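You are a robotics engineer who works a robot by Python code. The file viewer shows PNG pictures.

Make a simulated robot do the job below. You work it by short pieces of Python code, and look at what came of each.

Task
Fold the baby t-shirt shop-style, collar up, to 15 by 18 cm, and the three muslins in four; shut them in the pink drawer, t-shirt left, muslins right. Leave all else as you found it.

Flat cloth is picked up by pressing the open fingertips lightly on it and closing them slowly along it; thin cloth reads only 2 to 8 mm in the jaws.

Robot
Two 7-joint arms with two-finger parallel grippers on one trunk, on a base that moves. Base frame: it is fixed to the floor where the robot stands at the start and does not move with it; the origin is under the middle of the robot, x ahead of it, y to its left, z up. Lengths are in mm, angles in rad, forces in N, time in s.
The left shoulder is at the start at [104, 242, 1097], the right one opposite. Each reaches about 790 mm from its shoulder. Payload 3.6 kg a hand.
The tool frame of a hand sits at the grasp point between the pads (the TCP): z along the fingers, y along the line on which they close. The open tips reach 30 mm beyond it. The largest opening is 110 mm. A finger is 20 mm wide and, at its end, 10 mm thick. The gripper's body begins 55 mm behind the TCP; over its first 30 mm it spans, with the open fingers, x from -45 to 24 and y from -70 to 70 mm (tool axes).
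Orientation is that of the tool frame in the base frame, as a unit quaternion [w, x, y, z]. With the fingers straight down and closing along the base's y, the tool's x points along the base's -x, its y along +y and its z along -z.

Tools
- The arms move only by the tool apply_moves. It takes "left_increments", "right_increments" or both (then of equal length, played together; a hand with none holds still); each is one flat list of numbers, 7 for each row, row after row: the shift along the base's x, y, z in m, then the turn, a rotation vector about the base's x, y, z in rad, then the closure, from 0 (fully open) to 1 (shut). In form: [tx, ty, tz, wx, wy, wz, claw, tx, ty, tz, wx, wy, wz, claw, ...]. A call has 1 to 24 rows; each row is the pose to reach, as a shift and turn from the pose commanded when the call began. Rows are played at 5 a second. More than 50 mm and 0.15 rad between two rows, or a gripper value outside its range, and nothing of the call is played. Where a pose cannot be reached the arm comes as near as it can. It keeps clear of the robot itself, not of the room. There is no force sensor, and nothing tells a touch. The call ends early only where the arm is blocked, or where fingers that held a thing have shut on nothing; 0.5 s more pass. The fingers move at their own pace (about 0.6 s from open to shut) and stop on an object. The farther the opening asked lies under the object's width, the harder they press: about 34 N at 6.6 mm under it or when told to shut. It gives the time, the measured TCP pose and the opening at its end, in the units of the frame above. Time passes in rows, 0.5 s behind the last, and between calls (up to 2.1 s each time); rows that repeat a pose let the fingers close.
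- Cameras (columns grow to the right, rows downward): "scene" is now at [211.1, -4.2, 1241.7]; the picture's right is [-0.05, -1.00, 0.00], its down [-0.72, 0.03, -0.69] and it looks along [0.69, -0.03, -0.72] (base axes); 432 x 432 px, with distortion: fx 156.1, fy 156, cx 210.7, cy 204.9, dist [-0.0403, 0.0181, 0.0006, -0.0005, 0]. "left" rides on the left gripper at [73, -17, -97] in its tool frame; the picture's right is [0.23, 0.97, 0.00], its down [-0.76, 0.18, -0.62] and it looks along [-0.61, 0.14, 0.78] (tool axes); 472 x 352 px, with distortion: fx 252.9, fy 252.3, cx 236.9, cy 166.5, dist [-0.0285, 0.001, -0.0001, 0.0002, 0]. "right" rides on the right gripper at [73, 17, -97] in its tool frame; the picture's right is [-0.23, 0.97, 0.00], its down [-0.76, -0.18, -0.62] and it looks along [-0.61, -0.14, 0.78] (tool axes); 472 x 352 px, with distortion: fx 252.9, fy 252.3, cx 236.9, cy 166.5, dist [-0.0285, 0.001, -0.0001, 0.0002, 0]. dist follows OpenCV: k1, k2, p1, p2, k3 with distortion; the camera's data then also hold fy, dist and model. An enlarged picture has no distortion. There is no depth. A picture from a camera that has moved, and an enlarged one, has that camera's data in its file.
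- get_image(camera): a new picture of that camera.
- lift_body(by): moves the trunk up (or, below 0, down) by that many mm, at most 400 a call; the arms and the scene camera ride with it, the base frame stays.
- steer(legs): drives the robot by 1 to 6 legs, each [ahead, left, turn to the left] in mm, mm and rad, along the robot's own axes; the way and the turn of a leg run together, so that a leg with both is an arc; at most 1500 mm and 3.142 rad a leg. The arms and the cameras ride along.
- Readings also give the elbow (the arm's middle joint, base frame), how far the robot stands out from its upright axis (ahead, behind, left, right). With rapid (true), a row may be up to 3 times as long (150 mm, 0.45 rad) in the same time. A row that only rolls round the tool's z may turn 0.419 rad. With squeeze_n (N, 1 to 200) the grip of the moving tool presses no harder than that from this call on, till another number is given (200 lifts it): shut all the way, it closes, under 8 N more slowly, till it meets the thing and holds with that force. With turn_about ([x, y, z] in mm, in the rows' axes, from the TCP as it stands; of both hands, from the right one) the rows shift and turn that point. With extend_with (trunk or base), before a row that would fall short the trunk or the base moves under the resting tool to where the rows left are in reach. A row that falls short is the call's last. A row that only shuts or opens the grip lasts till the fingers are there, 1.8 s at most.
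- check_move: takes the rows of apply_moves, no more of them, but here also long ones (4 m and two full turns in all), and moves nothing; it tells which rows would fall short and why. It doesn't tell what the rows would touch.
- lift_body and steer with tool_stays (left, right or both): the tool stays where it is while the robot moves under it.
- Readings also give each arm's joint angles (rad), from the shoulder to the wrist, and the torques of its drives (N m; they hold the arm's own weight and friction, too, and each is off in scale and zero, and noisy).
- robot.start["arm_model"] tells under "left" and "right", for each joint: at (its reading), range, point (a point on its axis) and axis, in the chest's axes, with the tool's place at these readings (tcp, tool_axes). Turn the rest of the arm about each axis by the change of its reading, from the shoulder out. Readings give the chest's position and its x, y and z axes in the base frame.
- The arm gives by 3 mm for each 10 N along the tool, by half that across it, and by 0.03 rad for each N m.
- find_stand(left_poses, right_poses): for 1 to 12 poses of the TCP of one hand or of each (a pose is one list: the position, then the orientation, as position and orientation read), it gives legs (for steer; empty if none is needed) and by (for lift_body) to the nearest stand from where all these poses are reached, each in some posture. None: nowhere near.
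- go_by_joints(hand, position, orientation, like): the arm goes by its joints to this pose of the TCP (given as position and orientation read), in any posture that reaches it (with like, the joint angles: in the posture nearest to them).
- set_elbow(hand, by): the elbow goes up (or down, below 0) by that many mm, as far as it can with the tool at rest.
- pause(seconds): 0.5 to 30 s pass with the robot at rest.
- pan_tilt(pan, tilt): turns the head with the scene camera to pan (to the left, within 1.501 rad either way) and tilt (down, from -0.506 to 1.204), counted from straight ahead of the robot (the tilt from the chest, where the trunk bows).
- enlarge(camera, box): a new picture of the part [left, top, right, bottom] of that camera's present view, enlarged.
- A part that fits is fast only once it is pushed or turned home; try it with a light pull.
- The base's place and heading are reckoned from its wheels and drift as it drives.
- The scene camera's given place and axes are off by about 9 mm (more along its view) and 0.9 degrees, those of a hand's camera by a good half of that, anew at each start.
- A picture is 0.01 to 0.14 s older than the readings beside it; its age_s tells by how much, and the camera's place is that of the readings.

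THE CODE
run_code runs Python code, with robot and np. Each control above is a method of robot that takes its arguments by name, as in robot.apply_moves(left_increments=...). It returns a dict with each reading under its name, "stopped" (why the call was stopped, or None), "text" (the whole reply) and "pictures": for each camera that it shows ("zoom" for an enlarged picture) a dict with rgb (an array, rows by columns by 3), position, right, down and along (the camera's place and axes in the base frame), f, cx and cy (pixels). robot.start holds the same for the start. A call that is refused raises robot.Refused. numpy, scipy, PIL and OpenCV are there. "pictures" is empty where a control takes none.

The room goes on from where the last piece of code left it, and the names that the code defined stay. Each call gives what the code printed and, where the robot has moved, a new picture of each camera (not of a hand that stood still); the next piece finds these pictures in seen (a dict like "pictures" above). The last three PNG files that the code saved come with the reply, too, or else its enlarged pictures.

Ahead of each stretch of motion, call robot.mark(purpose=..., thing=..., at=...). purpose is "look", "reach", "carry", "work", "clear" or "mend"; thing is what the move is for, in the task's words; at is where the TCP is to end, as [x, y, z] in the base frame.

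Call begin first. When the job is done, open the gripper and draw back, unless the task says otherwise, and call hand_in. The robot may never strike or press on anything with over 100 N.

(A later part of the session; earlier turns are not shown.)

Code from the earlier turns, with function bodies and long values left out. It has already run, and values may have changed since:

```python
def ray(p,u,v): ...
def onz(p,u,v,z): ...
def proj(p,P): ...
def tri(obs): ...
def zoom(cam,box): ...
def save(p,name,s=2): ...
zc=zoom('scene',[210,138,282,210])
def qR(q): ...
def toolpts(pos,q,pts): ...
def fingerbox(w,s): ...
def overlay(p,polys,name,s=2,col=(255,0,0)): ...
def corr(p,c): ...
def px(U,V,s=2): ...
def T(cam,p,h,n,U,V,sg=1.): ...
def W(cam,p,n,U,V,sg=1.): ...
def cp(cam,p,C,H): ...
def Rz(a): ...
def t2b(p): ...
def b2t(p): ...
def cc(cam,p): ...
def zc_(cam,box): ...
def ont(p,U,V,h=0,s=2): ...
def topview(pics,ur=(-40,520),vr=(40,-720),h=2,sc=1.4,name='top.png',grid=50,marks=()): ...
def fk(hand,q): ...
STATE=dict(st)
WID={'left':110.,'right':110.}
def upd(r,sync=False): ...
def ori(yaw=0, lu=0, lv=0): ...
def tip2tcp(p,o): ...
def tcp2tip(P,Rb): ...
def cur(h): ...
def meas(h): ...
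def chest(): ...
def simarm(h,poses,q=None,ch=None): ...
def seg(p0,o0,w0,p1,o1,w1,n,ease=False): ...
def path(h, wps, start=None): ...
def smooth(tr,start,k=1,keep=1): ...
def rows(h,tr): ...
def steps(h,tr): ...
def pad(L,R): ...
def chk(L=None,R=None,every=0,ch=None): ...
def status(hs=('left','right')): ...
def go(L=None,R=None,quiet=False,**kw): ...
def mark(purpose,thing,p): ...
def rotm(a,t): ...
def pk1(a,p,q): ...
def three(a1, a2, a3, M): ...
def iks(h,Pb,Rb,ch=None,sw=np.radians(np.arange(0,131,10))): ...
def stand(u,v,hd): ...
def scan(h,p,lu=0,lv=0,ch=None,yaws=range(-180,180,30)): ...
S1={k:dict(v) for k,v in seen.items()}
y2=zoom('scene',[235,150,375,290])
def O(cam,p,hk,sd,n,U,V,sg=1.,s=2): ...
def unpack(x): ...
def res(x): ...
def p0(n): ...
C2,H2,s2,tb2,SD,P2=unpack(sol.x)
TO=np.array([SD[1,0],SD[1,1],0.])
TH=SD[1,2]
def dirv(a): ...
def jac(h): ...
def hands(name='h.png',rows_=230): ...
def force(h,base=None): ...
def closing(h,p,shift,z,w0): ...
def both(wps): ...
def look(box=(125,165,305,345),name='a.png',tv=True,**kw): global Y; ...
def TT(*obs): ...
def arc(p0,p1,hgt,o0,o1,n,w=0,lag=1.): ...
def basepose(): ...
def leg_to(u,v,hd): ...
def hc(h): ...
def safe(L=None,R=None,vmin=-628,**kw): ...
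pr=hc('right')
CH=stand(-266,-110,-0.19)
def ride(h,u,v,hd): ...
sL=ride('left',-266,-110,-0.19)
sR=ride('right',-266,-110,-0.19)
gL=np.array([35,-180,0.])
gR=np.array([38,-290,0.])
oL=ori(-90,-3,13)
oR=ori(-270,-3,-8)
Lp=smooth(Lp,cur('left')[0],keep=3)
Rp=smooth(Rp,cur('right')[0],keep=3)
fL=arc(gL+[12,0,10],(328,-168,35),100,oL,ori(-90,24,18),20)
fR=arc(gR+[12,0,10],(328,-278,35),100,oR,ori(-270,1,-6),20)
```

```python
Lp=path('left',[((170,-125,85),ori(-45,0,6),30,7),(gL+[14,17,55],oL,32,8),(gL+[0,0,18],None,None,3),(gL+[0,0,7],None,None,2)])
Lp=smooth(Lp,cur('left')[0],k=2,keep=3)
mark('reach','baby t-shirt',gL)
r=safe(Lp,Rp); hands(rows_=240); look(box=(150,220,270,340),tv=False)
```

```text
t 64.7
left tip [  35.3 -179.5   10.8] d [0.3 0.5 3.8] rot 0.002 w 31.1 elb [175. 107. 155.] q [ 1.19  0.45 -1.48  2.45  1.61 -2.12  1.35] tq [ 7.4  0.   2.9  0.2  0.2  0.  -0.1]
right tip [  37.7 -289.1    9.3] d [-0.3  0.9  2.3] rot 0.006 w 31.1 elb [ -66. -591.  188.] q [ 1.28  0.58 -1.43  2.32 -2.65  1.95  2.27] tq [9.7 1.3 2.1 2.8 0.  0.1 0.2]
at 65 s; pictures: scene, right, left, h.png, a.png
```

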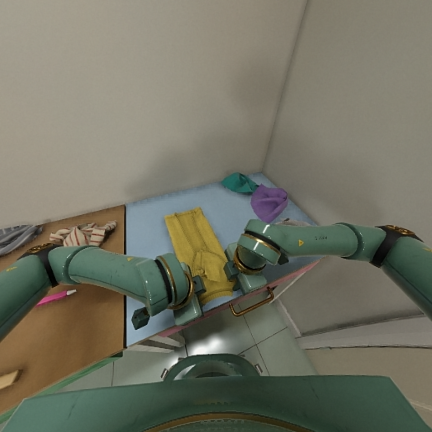

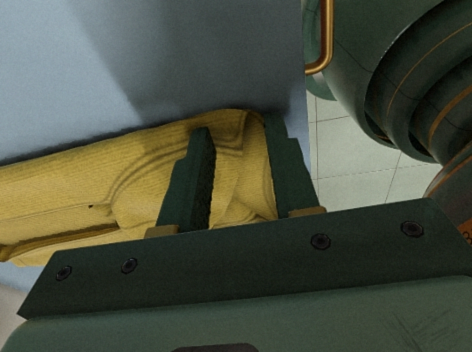

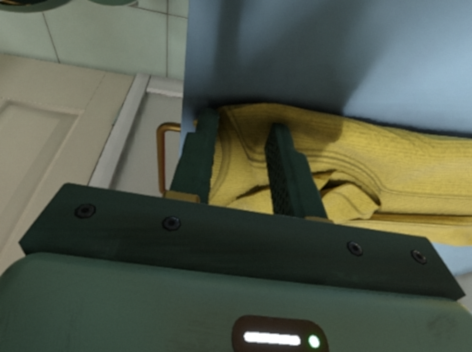

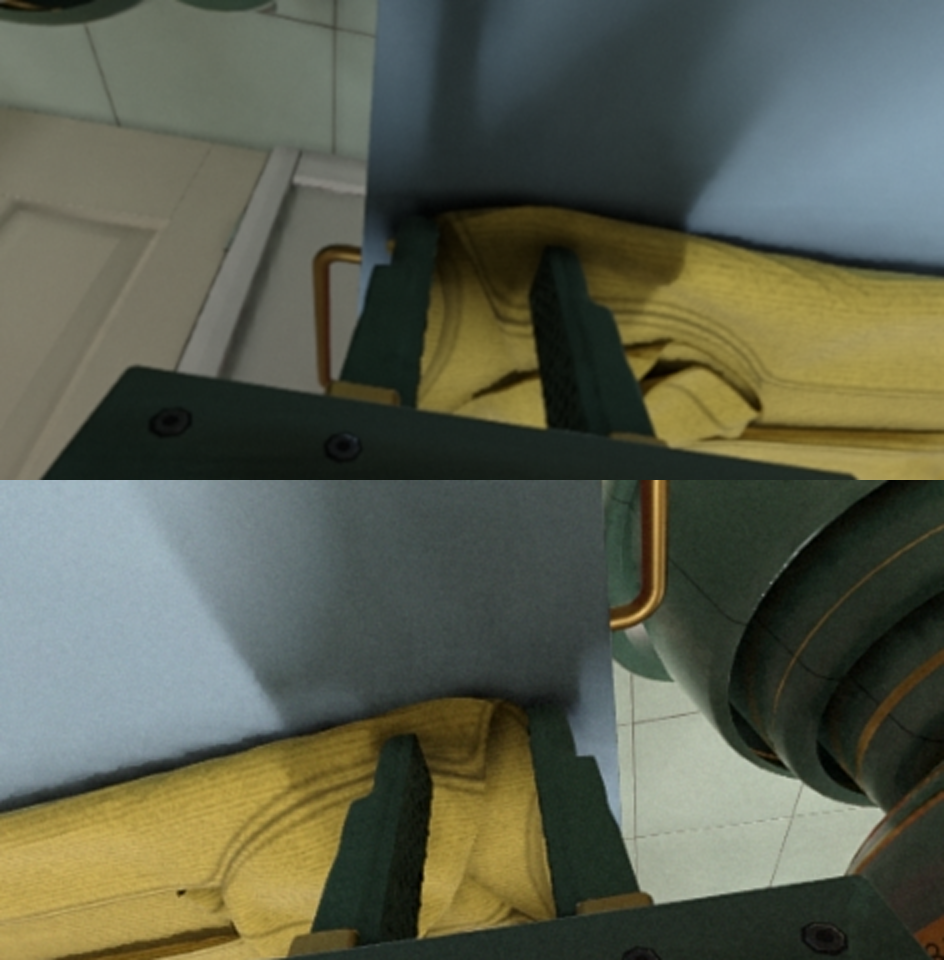

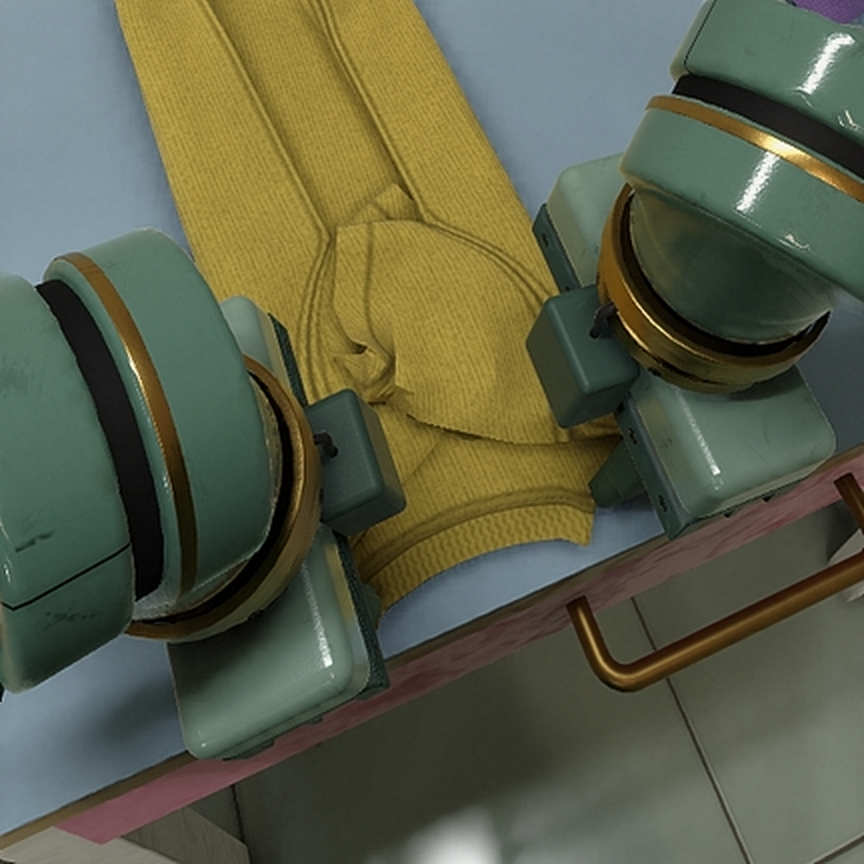

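```python
mark('work','baby t-shirt',(325,-168,35))
r=go(closing('left',gL,[10,0,0],6.8,32),closing('right',gR,[10,0,0],5.5,32))
hands(rows_=240)
if min(STATE['left_width'],STATE['right_width'])>1.5:
    fL=arc(gL+[10,0,12],(322,-169,36),105,oL,ori(-90,25,18),20)
    fR=arc(gR+[10,0,11],(322,-279,36),105,oR,ori(-270,3,-6),20)
    r=safe(fL,fR)
look(box=(130,170,290,330))
```

```text
t 66.2
left tip [  43.4 -179.7   11. ] d [-1.6  0.3  4.2] rot 0.004 w 5.2 elb [176. 112. 157.] q [ 1.19  0.46 -1.46  2.43  1.62 -2.1   1.3 ] tq [ 7.2  2.7  2.5 -0.2 -0.4 -0.5 -0.1]
right tip [  46.3 -289.3    9.7] d [-1.7  0.7  4.2] rot 0.006 w 4.1 elb [ -63. -589.  189.] q [ 1.29  0.57 -1.42  2.29 -2.64  1.95  2.25] tq [ 9.7  0.6  1.6  1.4 -0.5 -0.2  0.1]
t 70.7
left tip [ 321.7 -168.5   35.3] d [-0.3  0.5 -0.7] rot 0.002 w 4.1 elb [200.  93. 202.] q [ 1.33  0.41 -0.95  1.09  2.29 -2.17  0.1 ] tq [16.3  1.4  4.6  2.3  0.2  0.3 -0. ]
right tip [ 322.  -278.7   35.9] d [-0.   0.3 -0.1] rot 0.005 w 3.7 elb [  61. -402.  272.] q [ 1.63 -0.15 -1.42  0.65 -2.29  1.86  1.43] tq [18.4 -0.7  1.9  1.8  0.  -0.   0.1]
at 71 s; pictures: scene, right, left, h.png, a.png, top.png
```

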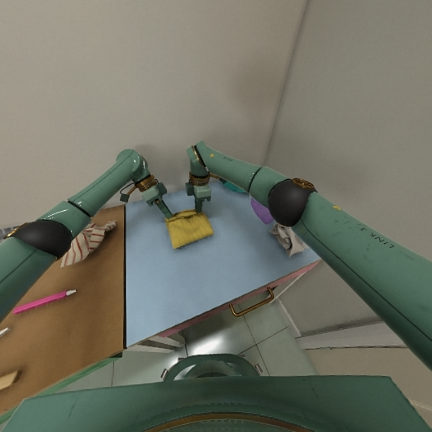

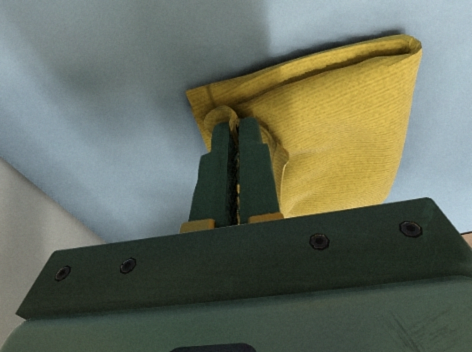

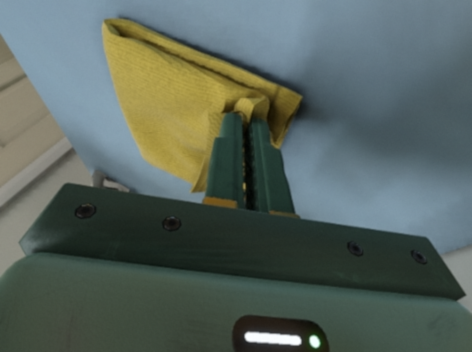

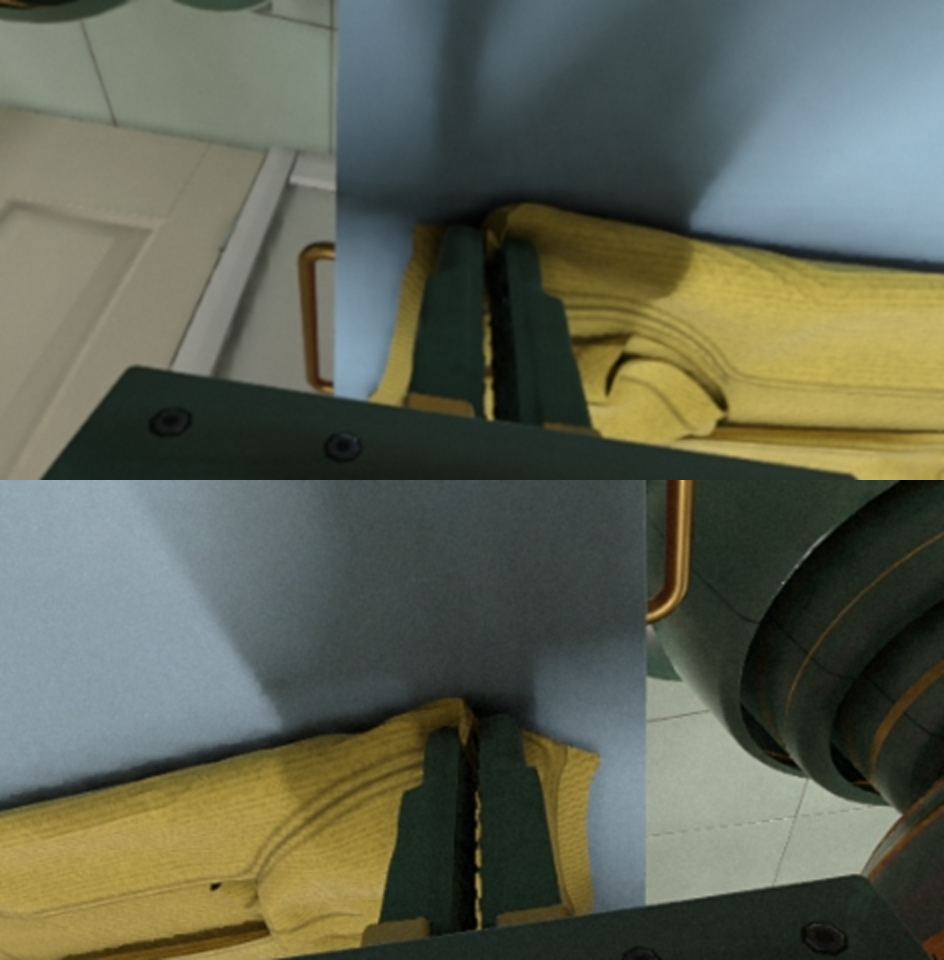

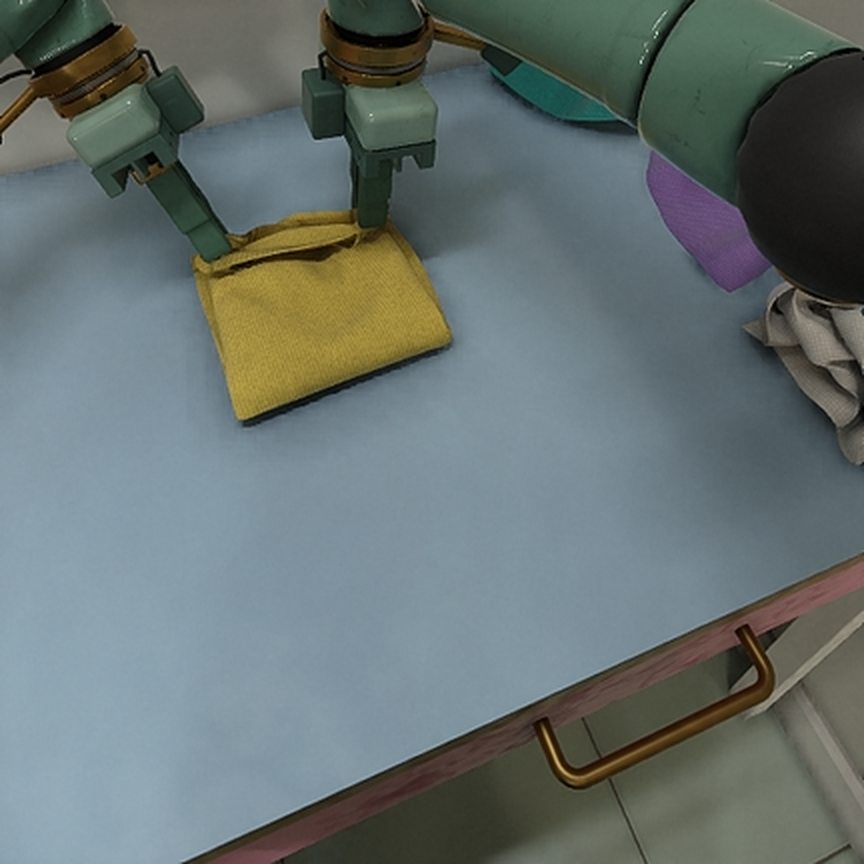

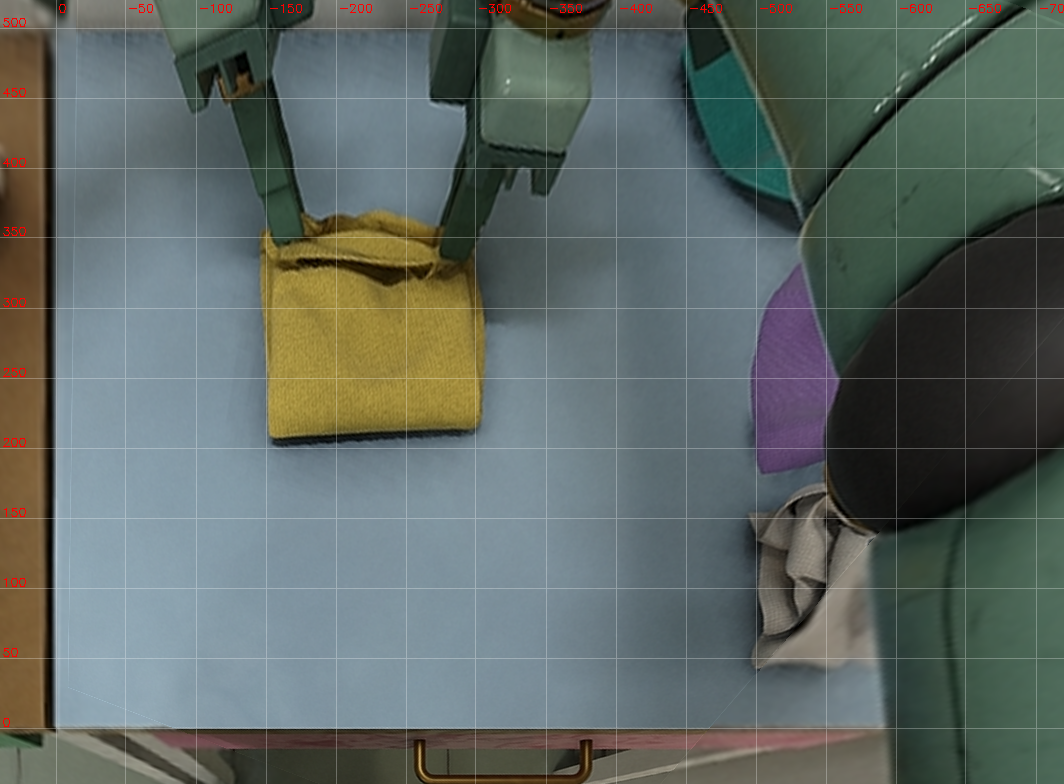

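```python
mark('clear','baby t-shirt',(270,-150,100))
Lp=path('left',[((322,-169,37),None,26,3),((336,-165,42),None,None,2),((335,-150,90),ori(-75,15,14),40,3),((275,-120,110),ori(-25,8,6),70,7)])
Rp=path('right',[((322,-279,37),None,26,3),((334,-281,42),ori(-270,-1,-6),None,2),((320,-310,95),ori(-255,-3,-4),30,3),((250,-420,125),ori(-205,-3,0),30,7)])
chk(Lp,Rp); r=safe(Lp,Rp); look(box=(150,185,240,275),ur=(170,420),vr=(-100,-350),sc=3.4,grid=20,h=15)
```

```text
left 15 rows; step 18 mm 0.128 rad | err max 0.0 elbow v min 84 z min 203 end [209. 173. 287.] [ 1.64  0.71 -1.33  1.73  2.3  -2.03  1.59] dq max 0.16
right 15 rows; step 21 mm 0.125 rad | err max 0.1 elbow v min -574 z min 273 end [  -7. -574.  336.] [ 1.85  0.45 -1.57  1.45 -2.17  1.89  0.49] dq max 0.12
every row is in reach
t 80.5
left tip [ 275.4 -119.5  109.6] d [ 0.4  0.5 -0.4] rot 0.003 w 69.6 elb [209. 173. 286.] q [ 1.64  0.71 -1.32  1.73  2.31 -2.03  1.59] tq [14.4  0.4  7.7  0.3  0.2  0.2 -0.2]
right tip [ 250.2 -419.5  124.7] d [ 0.2  0.5 -0.3] rot 0.004 w 30.0 elb [  -7. -575.  334.] q [ 1.85  0.46 -1.56  1.45 -2.18  1.9   0.5 ] tq [18.3  0.7  4.6 -0.5 -0.  -0.1  0.1]
at 81 s; pictures: scene, right, left, a.png, top.png
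```

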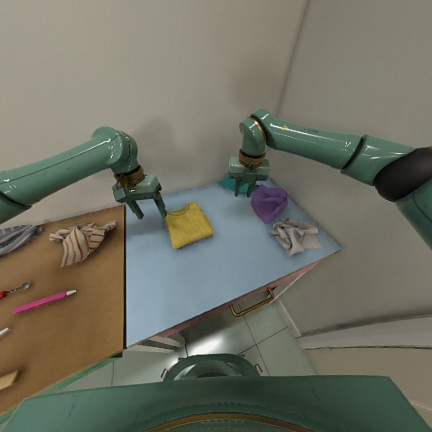

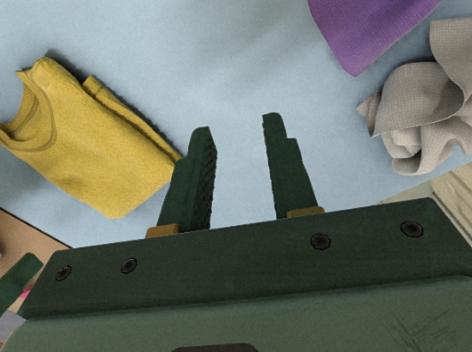

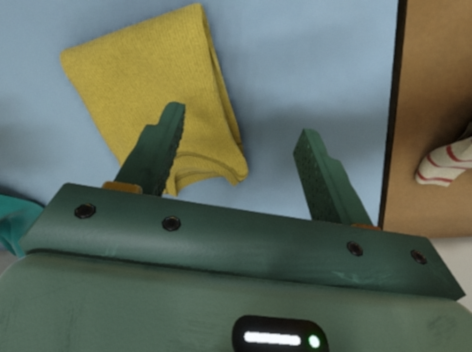

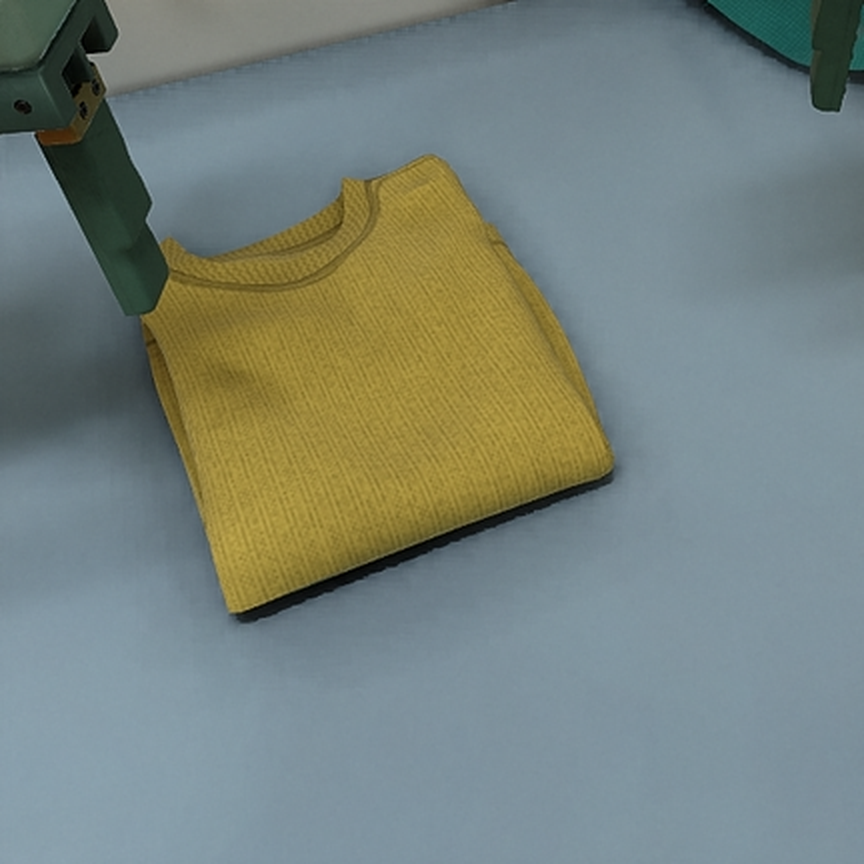

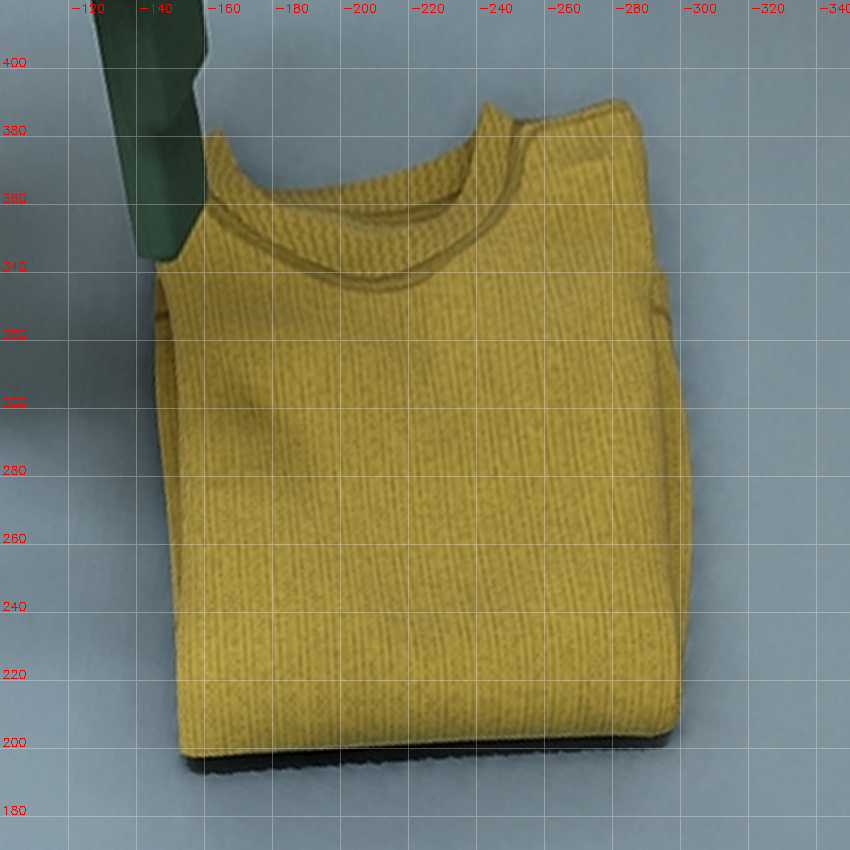

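```python
pl=hc('left');pr=hc('right')
yr=zc_('right',[0,40,240,220]); save(yr,'a.png')
yl=zc_('left',[40,0,310,201]); save(yl,'b.png')
print('foldL',tri([(Y,*px(231,613)),(pl,200.5,3)])[0], b2t(tri([(Y,*px(231,613)),(pl,200.5,3)])[0]))
print('foldR',b2t(tri([(Y,*px(614,468)),(pl,60.5,54)])[0]))
print('neckR',b2t(tri([(Y,*px(346,178)),(pr,16,72)])[0]),'shR',b2t(tri([(Y,*px(432,154)),(pr,46,57)])[0]),'neckL',b2t(tri([(Y,*px(172,238)),(pl,233,187)])[0]))
m2=zc_('scene',[215,160,335,280]); save(m2,'c.png')
```

```text
foldL [714.1 153.9 785.1] [ 199.648 -152.295   11.048]
foldR [ 208.47  -299.905   10.648]
neckR [ 395.04  -245.27     8.248] shR [ 383.507 -285.66    15.448] neckL [ 386.622 -165.351    8.548]
at 81 s; pictures: a.png, b.png, c.png
```

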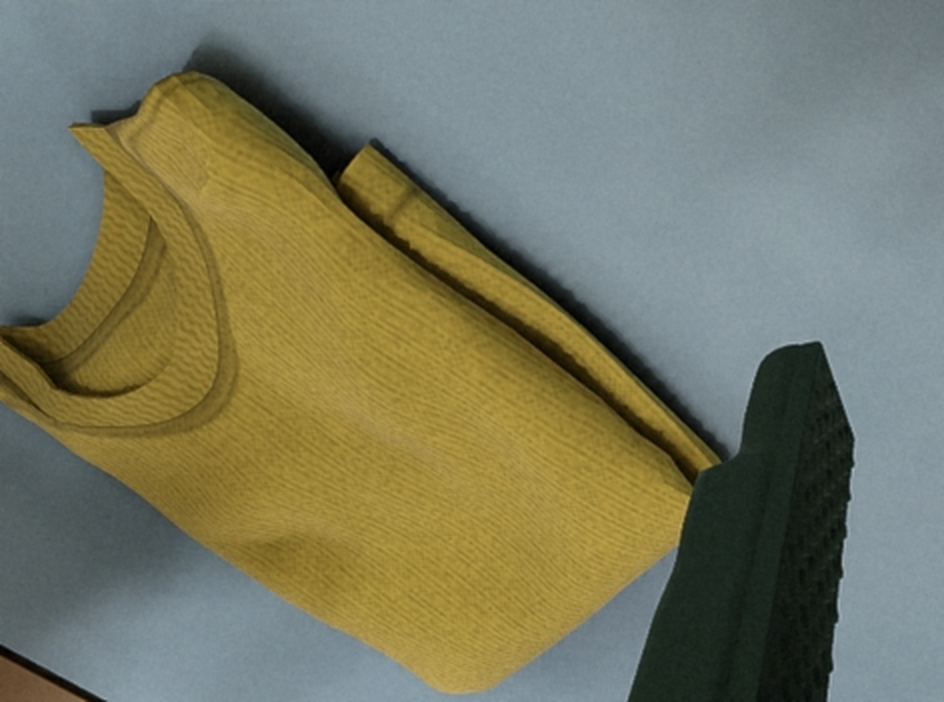

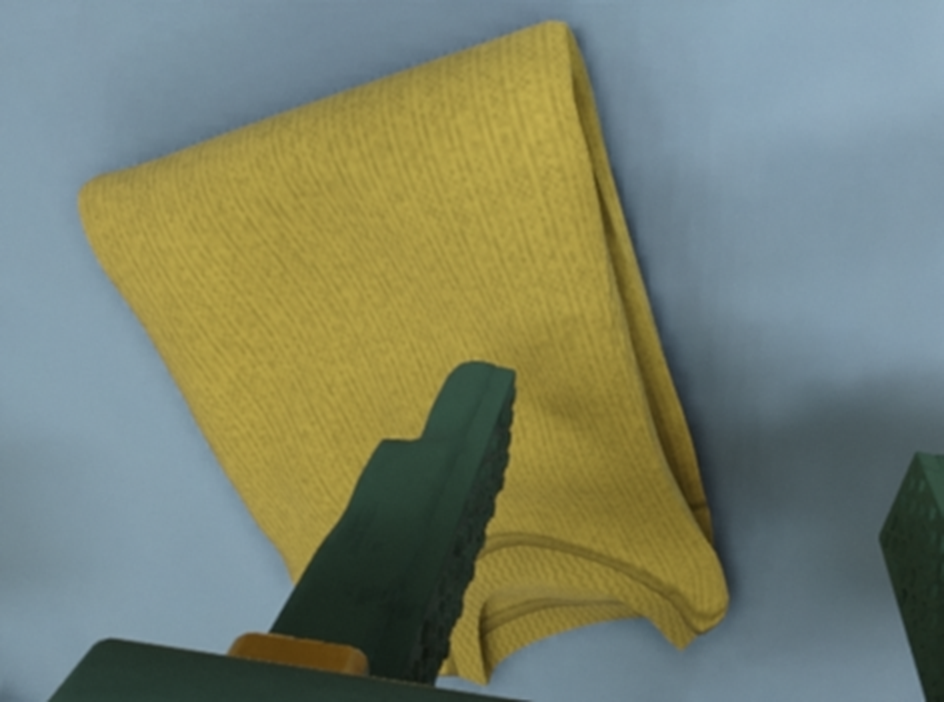

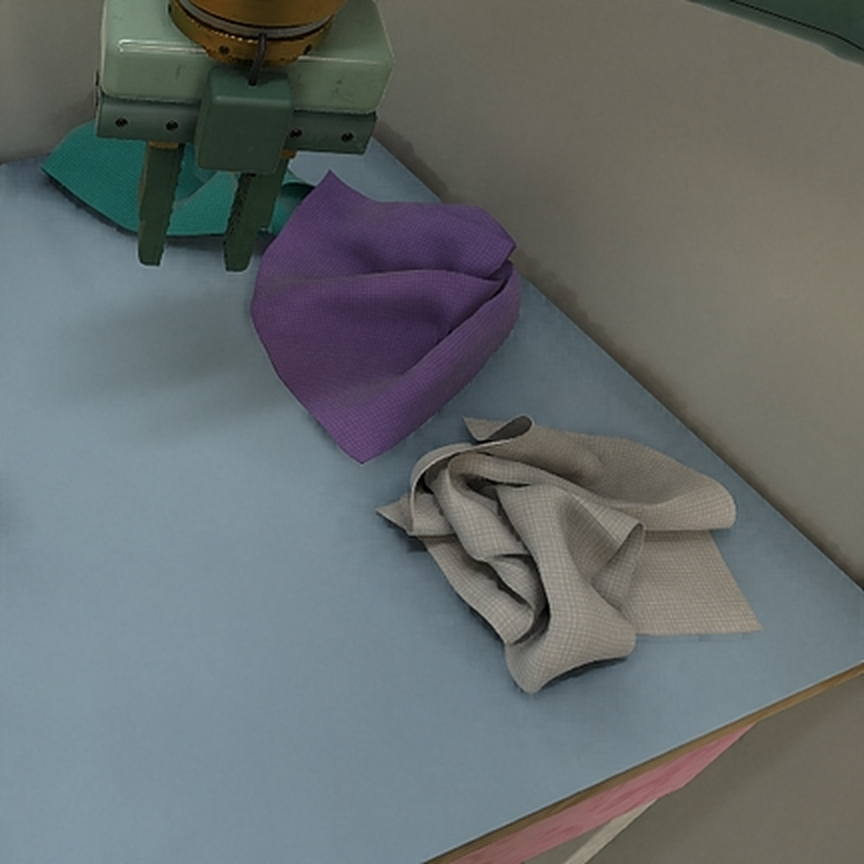

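```python
def restand(p,sd):
    q=dict(p); Rr=Rz(TH-sd[2]); q['position']=Rr.apply(p['position']-[sd[0],sd[1],0])+TO
    for k in ('right','down','along'): q[k]=Rr.apply(p[k])
    return q
o0=restand(cc('scene',zc),SD[0]); y2c=cc('scene',y2)
print('purple A',TT((o0,414,568),(y2c,294,463),(m2,362,463)))
print('purple B',TT((o0,428,242),(y2c,277,215),(m2,330,170)))
print('purple C',TT((o0,647,314),(y2c,442,289),(m2,515,247)))
print('purple leftmost',TT((o0,298,410),(y2c,202,328),(m2,251,307)))
print('grey 1',TT((o0,419,612),(y2c,305,505),(m2,375,511)))
print('grey 2',TT((y2c,385,432),(m2,463,418)))
print('grey 3',TT((y2c,646,635),(m2,762,630),(restand(cc('right',S1['right']),SD[0]),822,362)))
print('teal 1',TT((o0,37,237),(m2,41,168)))
yp=zc_('scene',[245,178,297,230]); save(yp,'a.png')
yg=zc_('scene',[264,208,324,268]); save(yg,'b.png')
yr=zc_('right',[272,0,472,180]); save(yr,'c.png')
```

```text
purple A (array([ 182.4, -506.2,    0.1]), [0.2, 0.5, 0.3])
purple B (array([ 385.8, -615.4,   23. ]), [0.2, 0.8, 0.8])
purple C (array([ 258.5, -652.2,   47.9]), [0.1, 0.7, 0.7])
purple leftmost (array([ 312.5, -515.7,   -5.6]), [1.5, 0.5, 1.1])
grey 1 (array([ 150.2, -490.6,    5.7]), [0.0, 0.4, 0.5])
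grey 2 (array([ 179.7, -564.3,   16.3]), [0.5, 0.5])
grey 3 (array([  29.6, -625.7,    1.6]), [0.5, 1.2, 1.3])
teal 1 (array([ 466. , -438.9,   15.6]), [0.1, 0.1])
at 81 s; pictures: a.png, b.png, c.png
```

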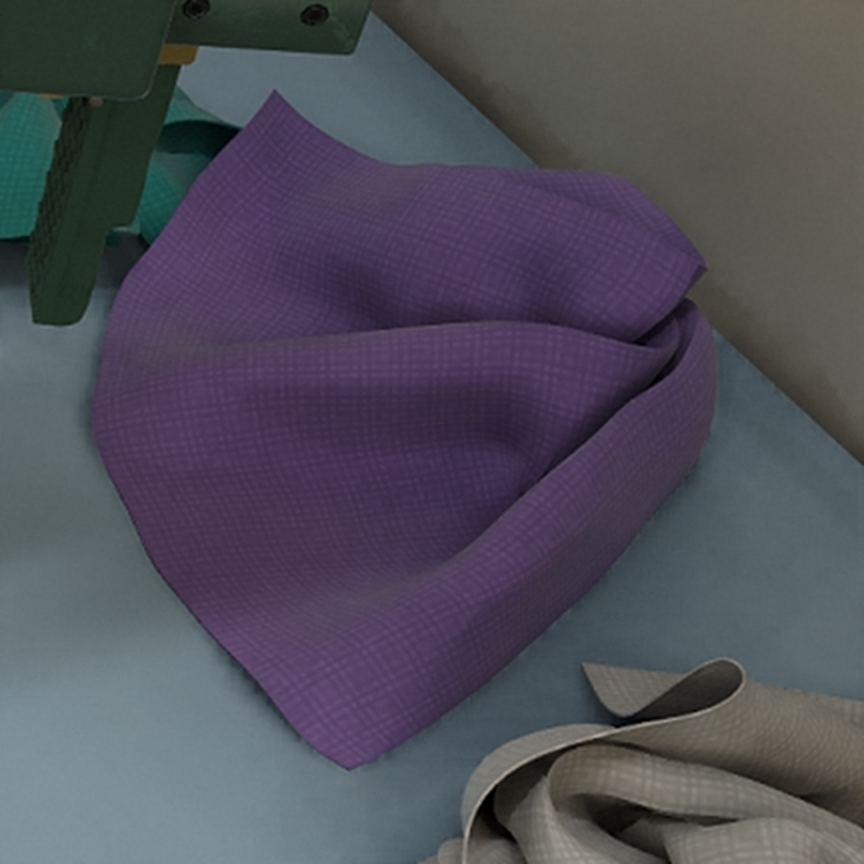

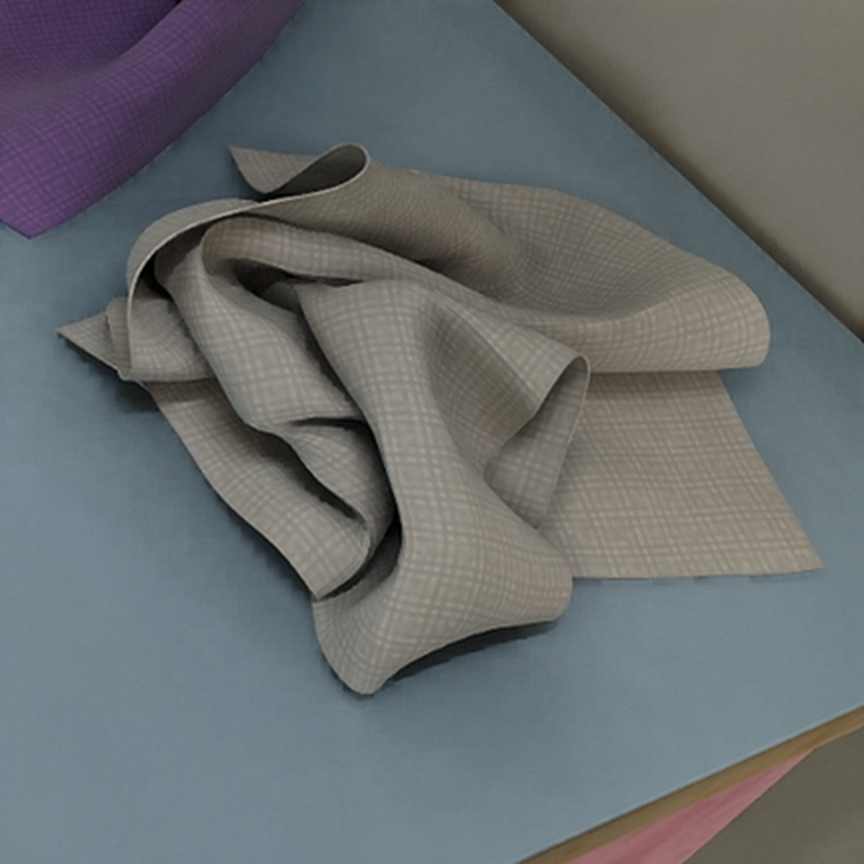

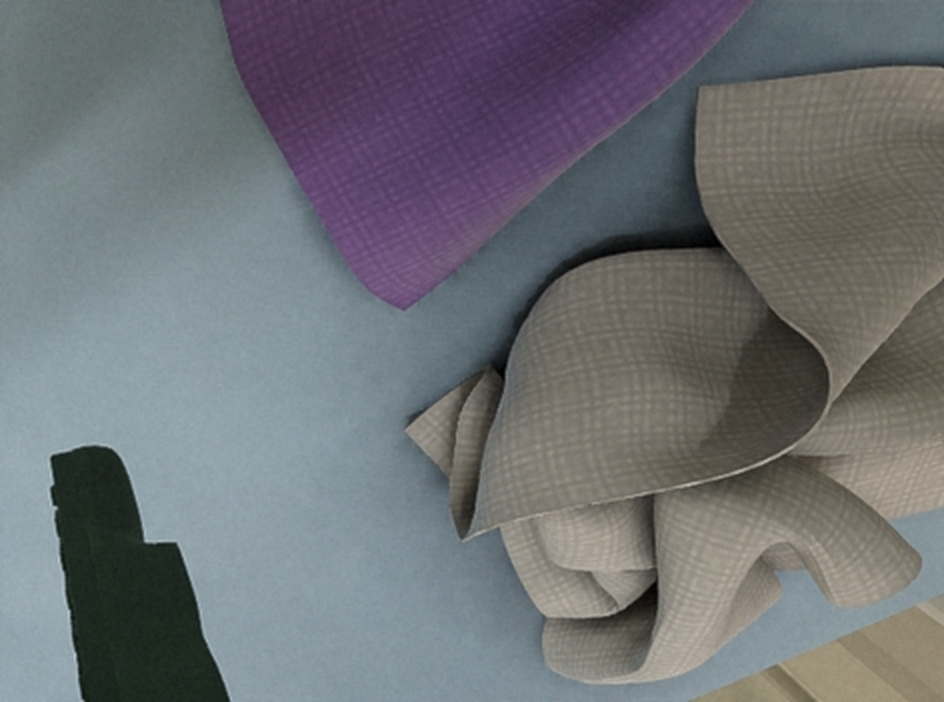

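```python
pr=hc('right')
A=np.array([182.4,-506,0.])
topview([m2,yp,yg],ur=(110,290),vr=(-450,-620),sc=4,grid=10,name='a.png',h=1)
topview([pr],ur=(110,290),vr=(-450,-620),sc=4,grid=10,name='b.png',h=1)
gR=A+15*dirv(8)+11*dirv(-82)
oR=ori(-262,0,8)
Rp=path('right',[(gR+[10,15,70],oR,26,9),(gR+[0,0,15],None,None,4),(gR+[0,0,4],None,None,2)]); Rp=smooth(Rp,cur('right')[0],keep=3)
Lp=path('left',[((290,-315,65),ori(-90),96,10),((290,-324,20),None,None,3),((290,-322,7.5),None,None,2)]); Lp=smooth(Lp,cur('left')[0],keep=3)
chk(Lp,Rp,every=3)
```

```text
left 15 rows; step 21 mm 0.115 rad | err max 0.1 elbow v min -59 z min 222 end [173. -57. 222.] [ 1.44 -0.06 -1.21  0.93  1.72 -2.01  0.34] dq max 0.15
    [ 277. -140.  106.] [ 1.63  0.64 -1.32  1.68  2.28 -2.05  1.51] [215. 152. 282.] 0.0
    [ 281. -198.   92.] [ 1.6   0.43 -1.3   1.51  2.2  -2.13  1.24] [220.  86. 268.] 0.0
    [ 286. -256.   79.] [ 1.56  0.21 -1.26  1.3   2.08 -2.18  0.9 ] [211.  19. 255.] 0.0
    [ 290. -311.   62.] [ 1.53 -0.   -1.2   1.06  1.89 -2.16  0.49] [188. -42. 246.] 0.0
    [ 290. -324.   20.] [ 1.47 -0.07 -1.2   0.93  1.75 -2.04  0.36] [174. -59. 228.] 0.0
right 15 rows; step 14 mm 0.111 rad | err max 0.0 elbow v min -616 z min 260 end [ -57. -615.  260.] [ 1.57  0.65 -1.54  1.55 -2.47  1.86  1.42] dq max 0.11
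    [ 245. -429.  119.] [ 1.83  0.48 -1.56  1.47 -2.21  1.91  0.6 ] [ -11. -580.  330.] 0.0
    [ 232. -455.  101.] [ 1.79  0.54 -1.55  1.53 -2.3   1.93  0.91] [ -24. -594.  318.] 0.0
    [ 218. -482.   82.] [ 1.74  0.59 -1.54  1.56 -2.38  1.97  1.2 ] [ -36. -605.  305.] 0.0
    [ 206. -504.   56.] [ 1.68  0.63 -1.54  1.57 -2.43  1.97  1.39] [ -47. -612.  289.] 0.0
    [ 199. -515.   15.] [ 1.59  0.65 -1.54  1.56 -2.46  1.88  1.42] [ -57. -616.  266.] 0.0
every row is in reach
at 81 s; pictures: scene, a.png, b.png
```

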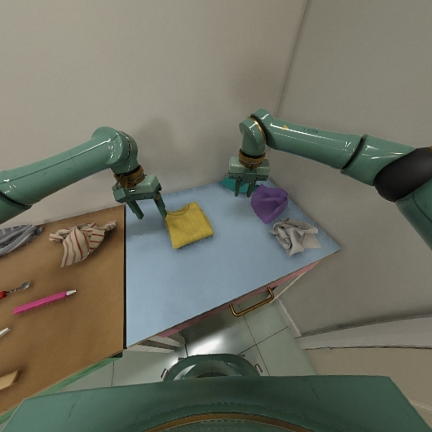

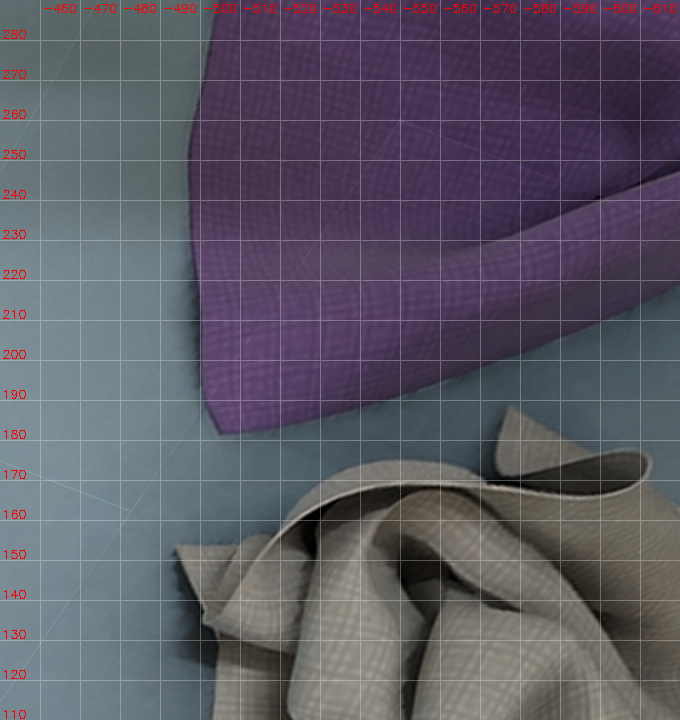

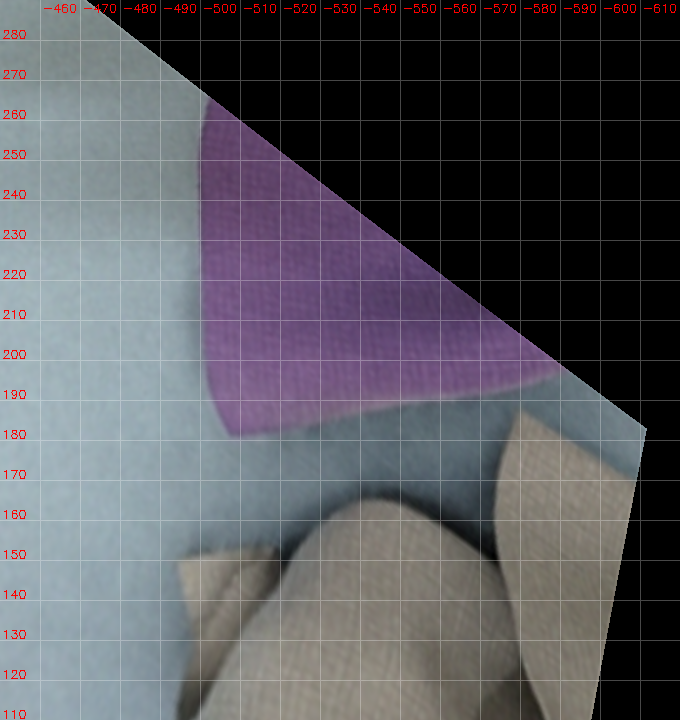

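```python
gR=np.array([198,-514,0.]); oR=ori(-264,0,8)
Rp=path('right',[(gR+[10,15,70],oR,27,9),(gR+[0,0,17],None,None,4),(gR+[0,0,5],None,None,2)]); Rp=smooth(Rp,cur('right')[0],keep=3)
mark('reach','purple muslin',gR)
r=safe(Lp,Rp); hands(rows_=240)
```

```text
t 84.0
left tip [ 289.7 -321.2    6.7] d [-0.3  0.8 -0.8] rot 0.003 w 96.6 elb [173. -56. 222.] q [ 1.45 -0.06 -1.22  0.93  1.73 -2.01  0.34] tq [16.8 -1.7  5.2  2.8 -0.   0.  -0.1]
right tip [ 198.4 -513.7    7.4] d [0.4 0.3 2.4] rot 0.004 w 27.0 elb [ -57. -615.  262.] q [ 1.58  0.65 -1.54  1.56 -2.46  1.87  1.46] tq [14.   1.2  3.2  1.5 -0.1 -0.   0.1]
at 84 s; pictures: scene, right, left, h.png
```

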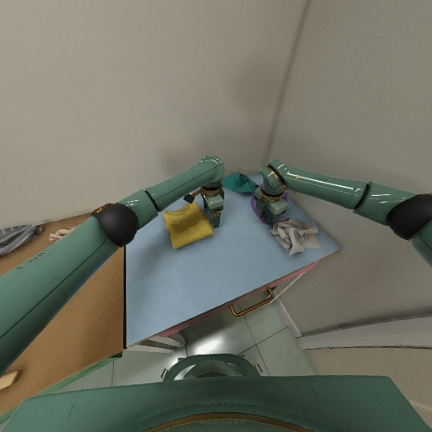

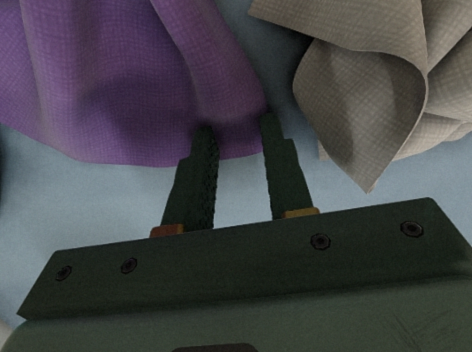

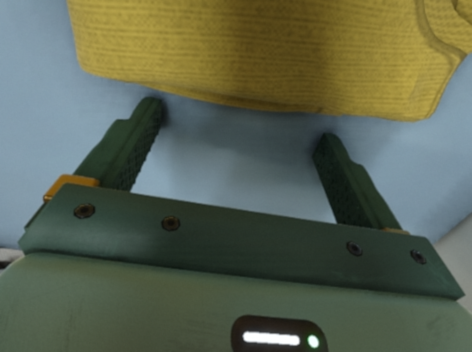

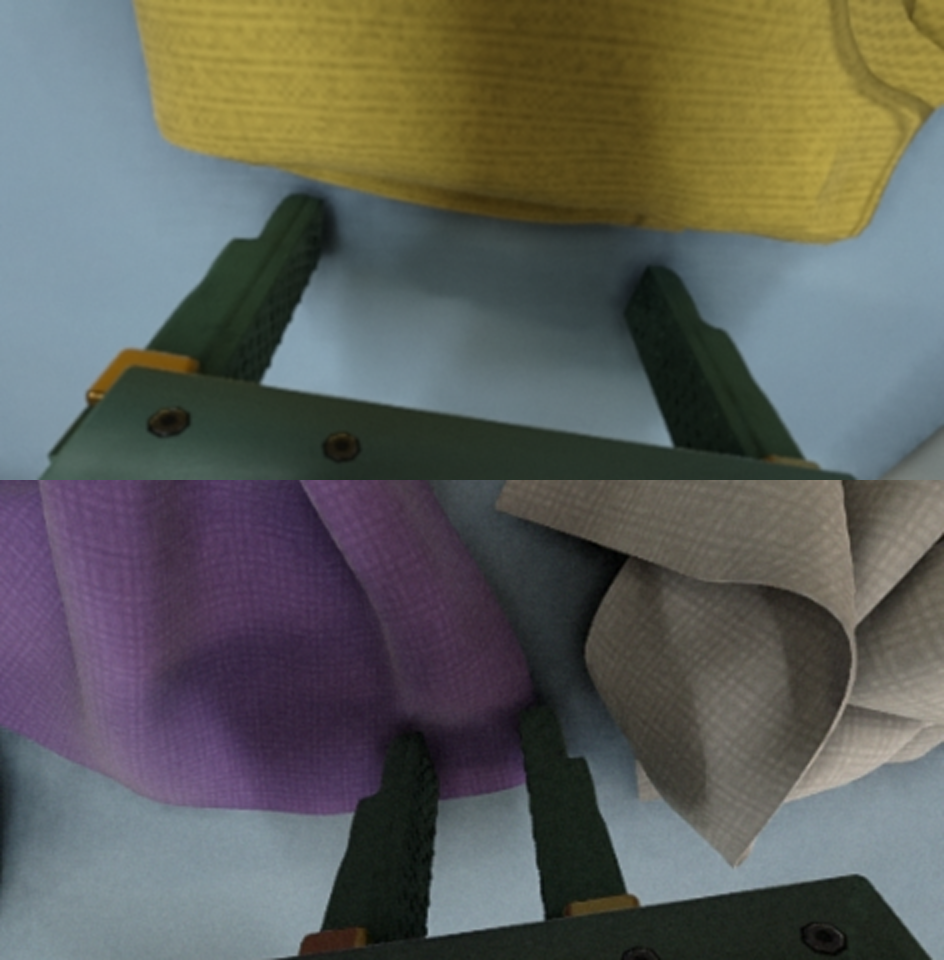

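```python
mark('carry','baby t-shirt',(286,-178,8))
Lp=path('left',[((286,-310,7.5),None,None,2),((286,-178,8),None,None,11,'e'),((286,-190,14),None,None,1),((280,-195,90),None,60,4)])
Rp=closing('right',gR,[3,0,0],4,27)
r=safe(Lp,Rp); look(box=(110,160,330,380))
```

```text
t 88.2
left tip [ 279.7 -194.6   90.3] d [-0.3  0.4  0.3] rot 0.003 w 59.6 elb [218.  83. 258.] q [ 1.56  0.42 -1.26  1.59  2.14 -2.22  0.67] tq [15.5 -0.9  7.   0.3  0.  -0.1 -0.1]
right tip [ 200.7 -513.6    7.3] d [-0.3  0.4  3.3] rot 0.005 w 1.5 elb [ -56. -614.  262.] q [ 1.58  0.65 -1.54  1.55 -2.46  1.86  1.46] tq [14.4  1.   3.   1.3 -0.1 -0.2  0.1]
at 88 s; pictures: scene, right, left, a.png, top.png
```

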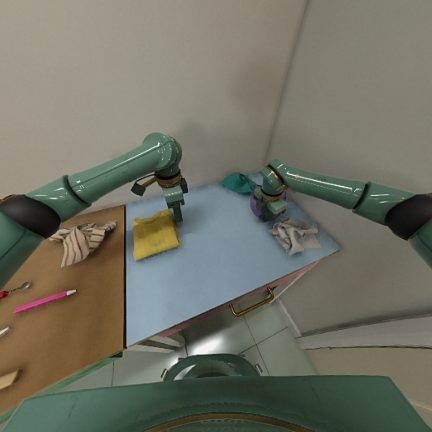

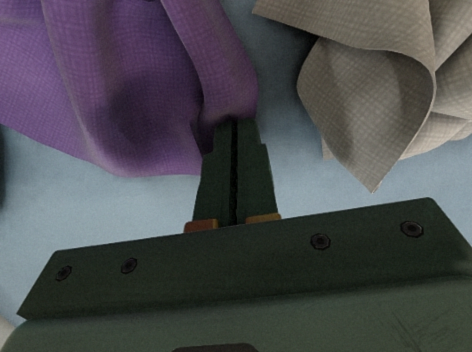

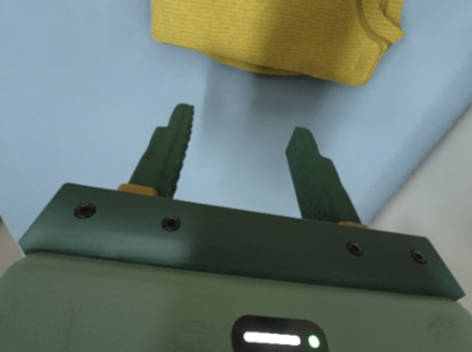

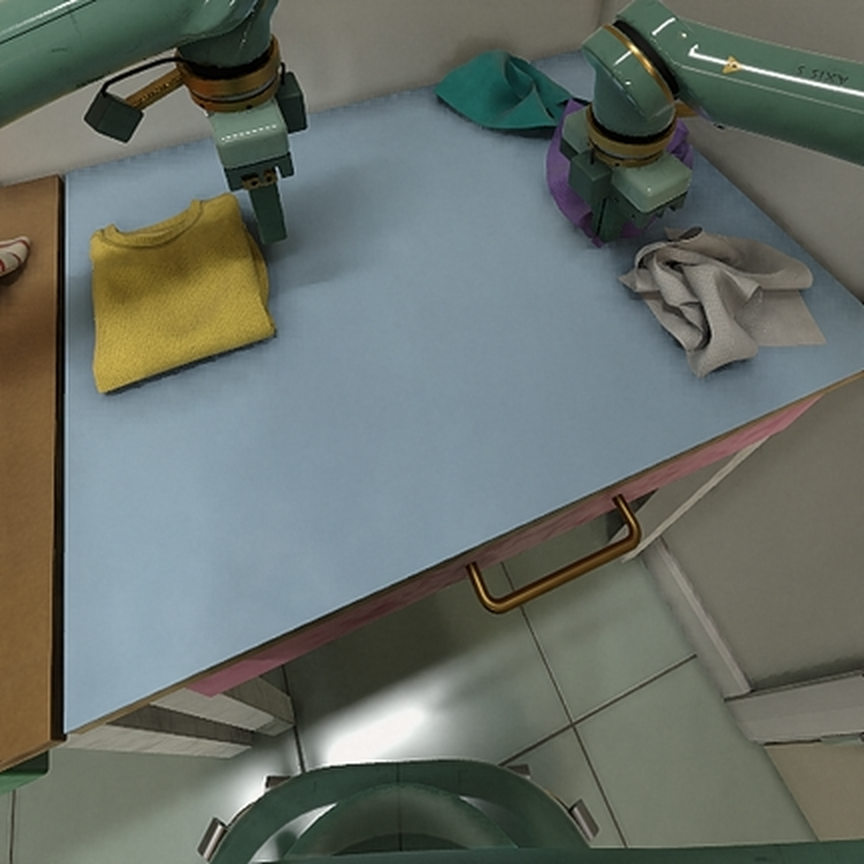

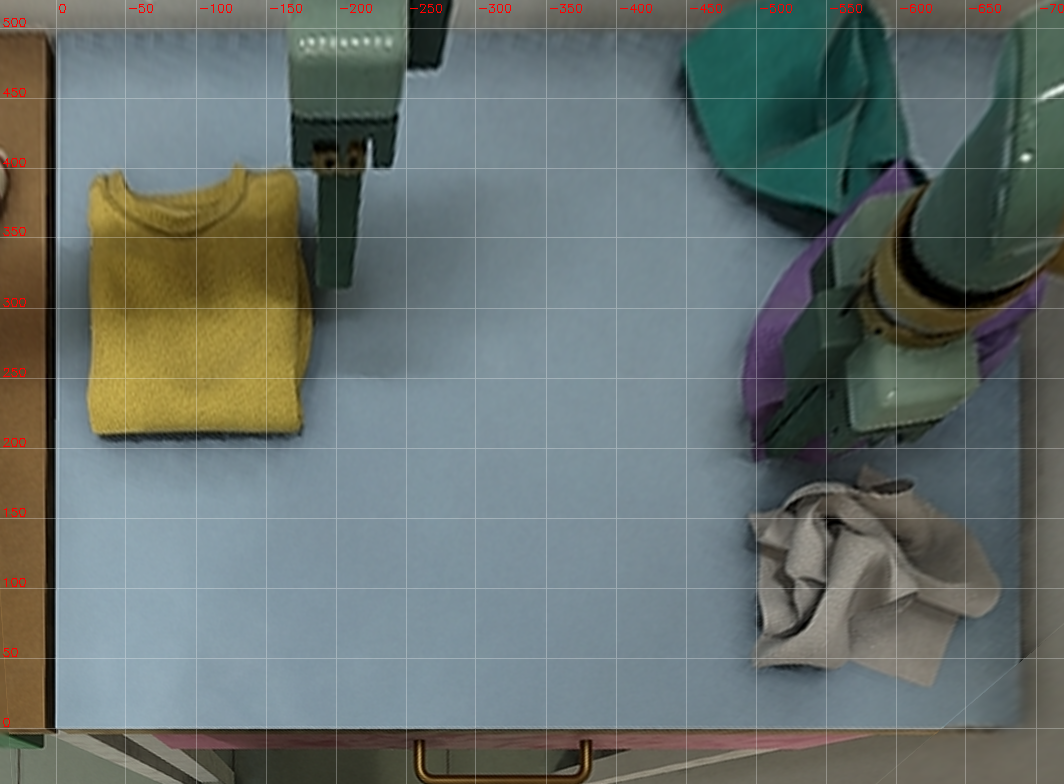

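```python
mark('carry','purple muslin',(55,-300,35))
Rp=path('right',[((205,-490,35),None,None,2),((205,-350,50),ori(-264,0,0),None,7),((160,-305,50),None,None,3),((55,-300,35),ori(-250,0,0),None,6)]); Rp=smooth(Rp,cur('right')[0],k=2)
Lp=path('left',[((300,-160,115),ori(-110,0,5),30,8)])
chk(Lp,Rp); r=safe(Lp,Rp); look(box=(130,160,330,360))
```

```text
left 18 rows; step 6 mm 0.045 rad | err max 0.0 elbow v min 88 z min 250 end [213. 122. 250.] [ 1.5   0.53 -1.1   1.65  2.16 -2.28  0.26] dq max 0.05
right 18 rows; step 20 mm 0.041 rad | err max 0.0 elbow v min -610 z min 238 end [ -26. -577.  238.] [ 1.51  0.49 -1.52  2.22 -2.52  2.04  1.93] dq max 0.07
every row is in reach
t 92.2
left tip [ 300.3 -158.9  114.5] d [ 0.3  1.1 -0.5] rot 0.004 w 29.6 elb [213. 123. 247.] q [ 1.49  0.53 -1.09  1.66  2.17 -2.29  0.28] tq [16.3  0.4  6.9  0.7 -0.   0.  -0.2]
right tip [  54.9 -299.2   35.4] d [-0.1  0.8  0.4] rot 0.006 w 1.5 elb [ -26. -577.  236.] q [ 1.5   0.48 -1.51  2.23 -2.53  2.05  1.93] tq [13.  -0.1  3.8  2.   0.   0.   0. ]
at 92 s; pictures: scene, right, left, a.png, top.png
```

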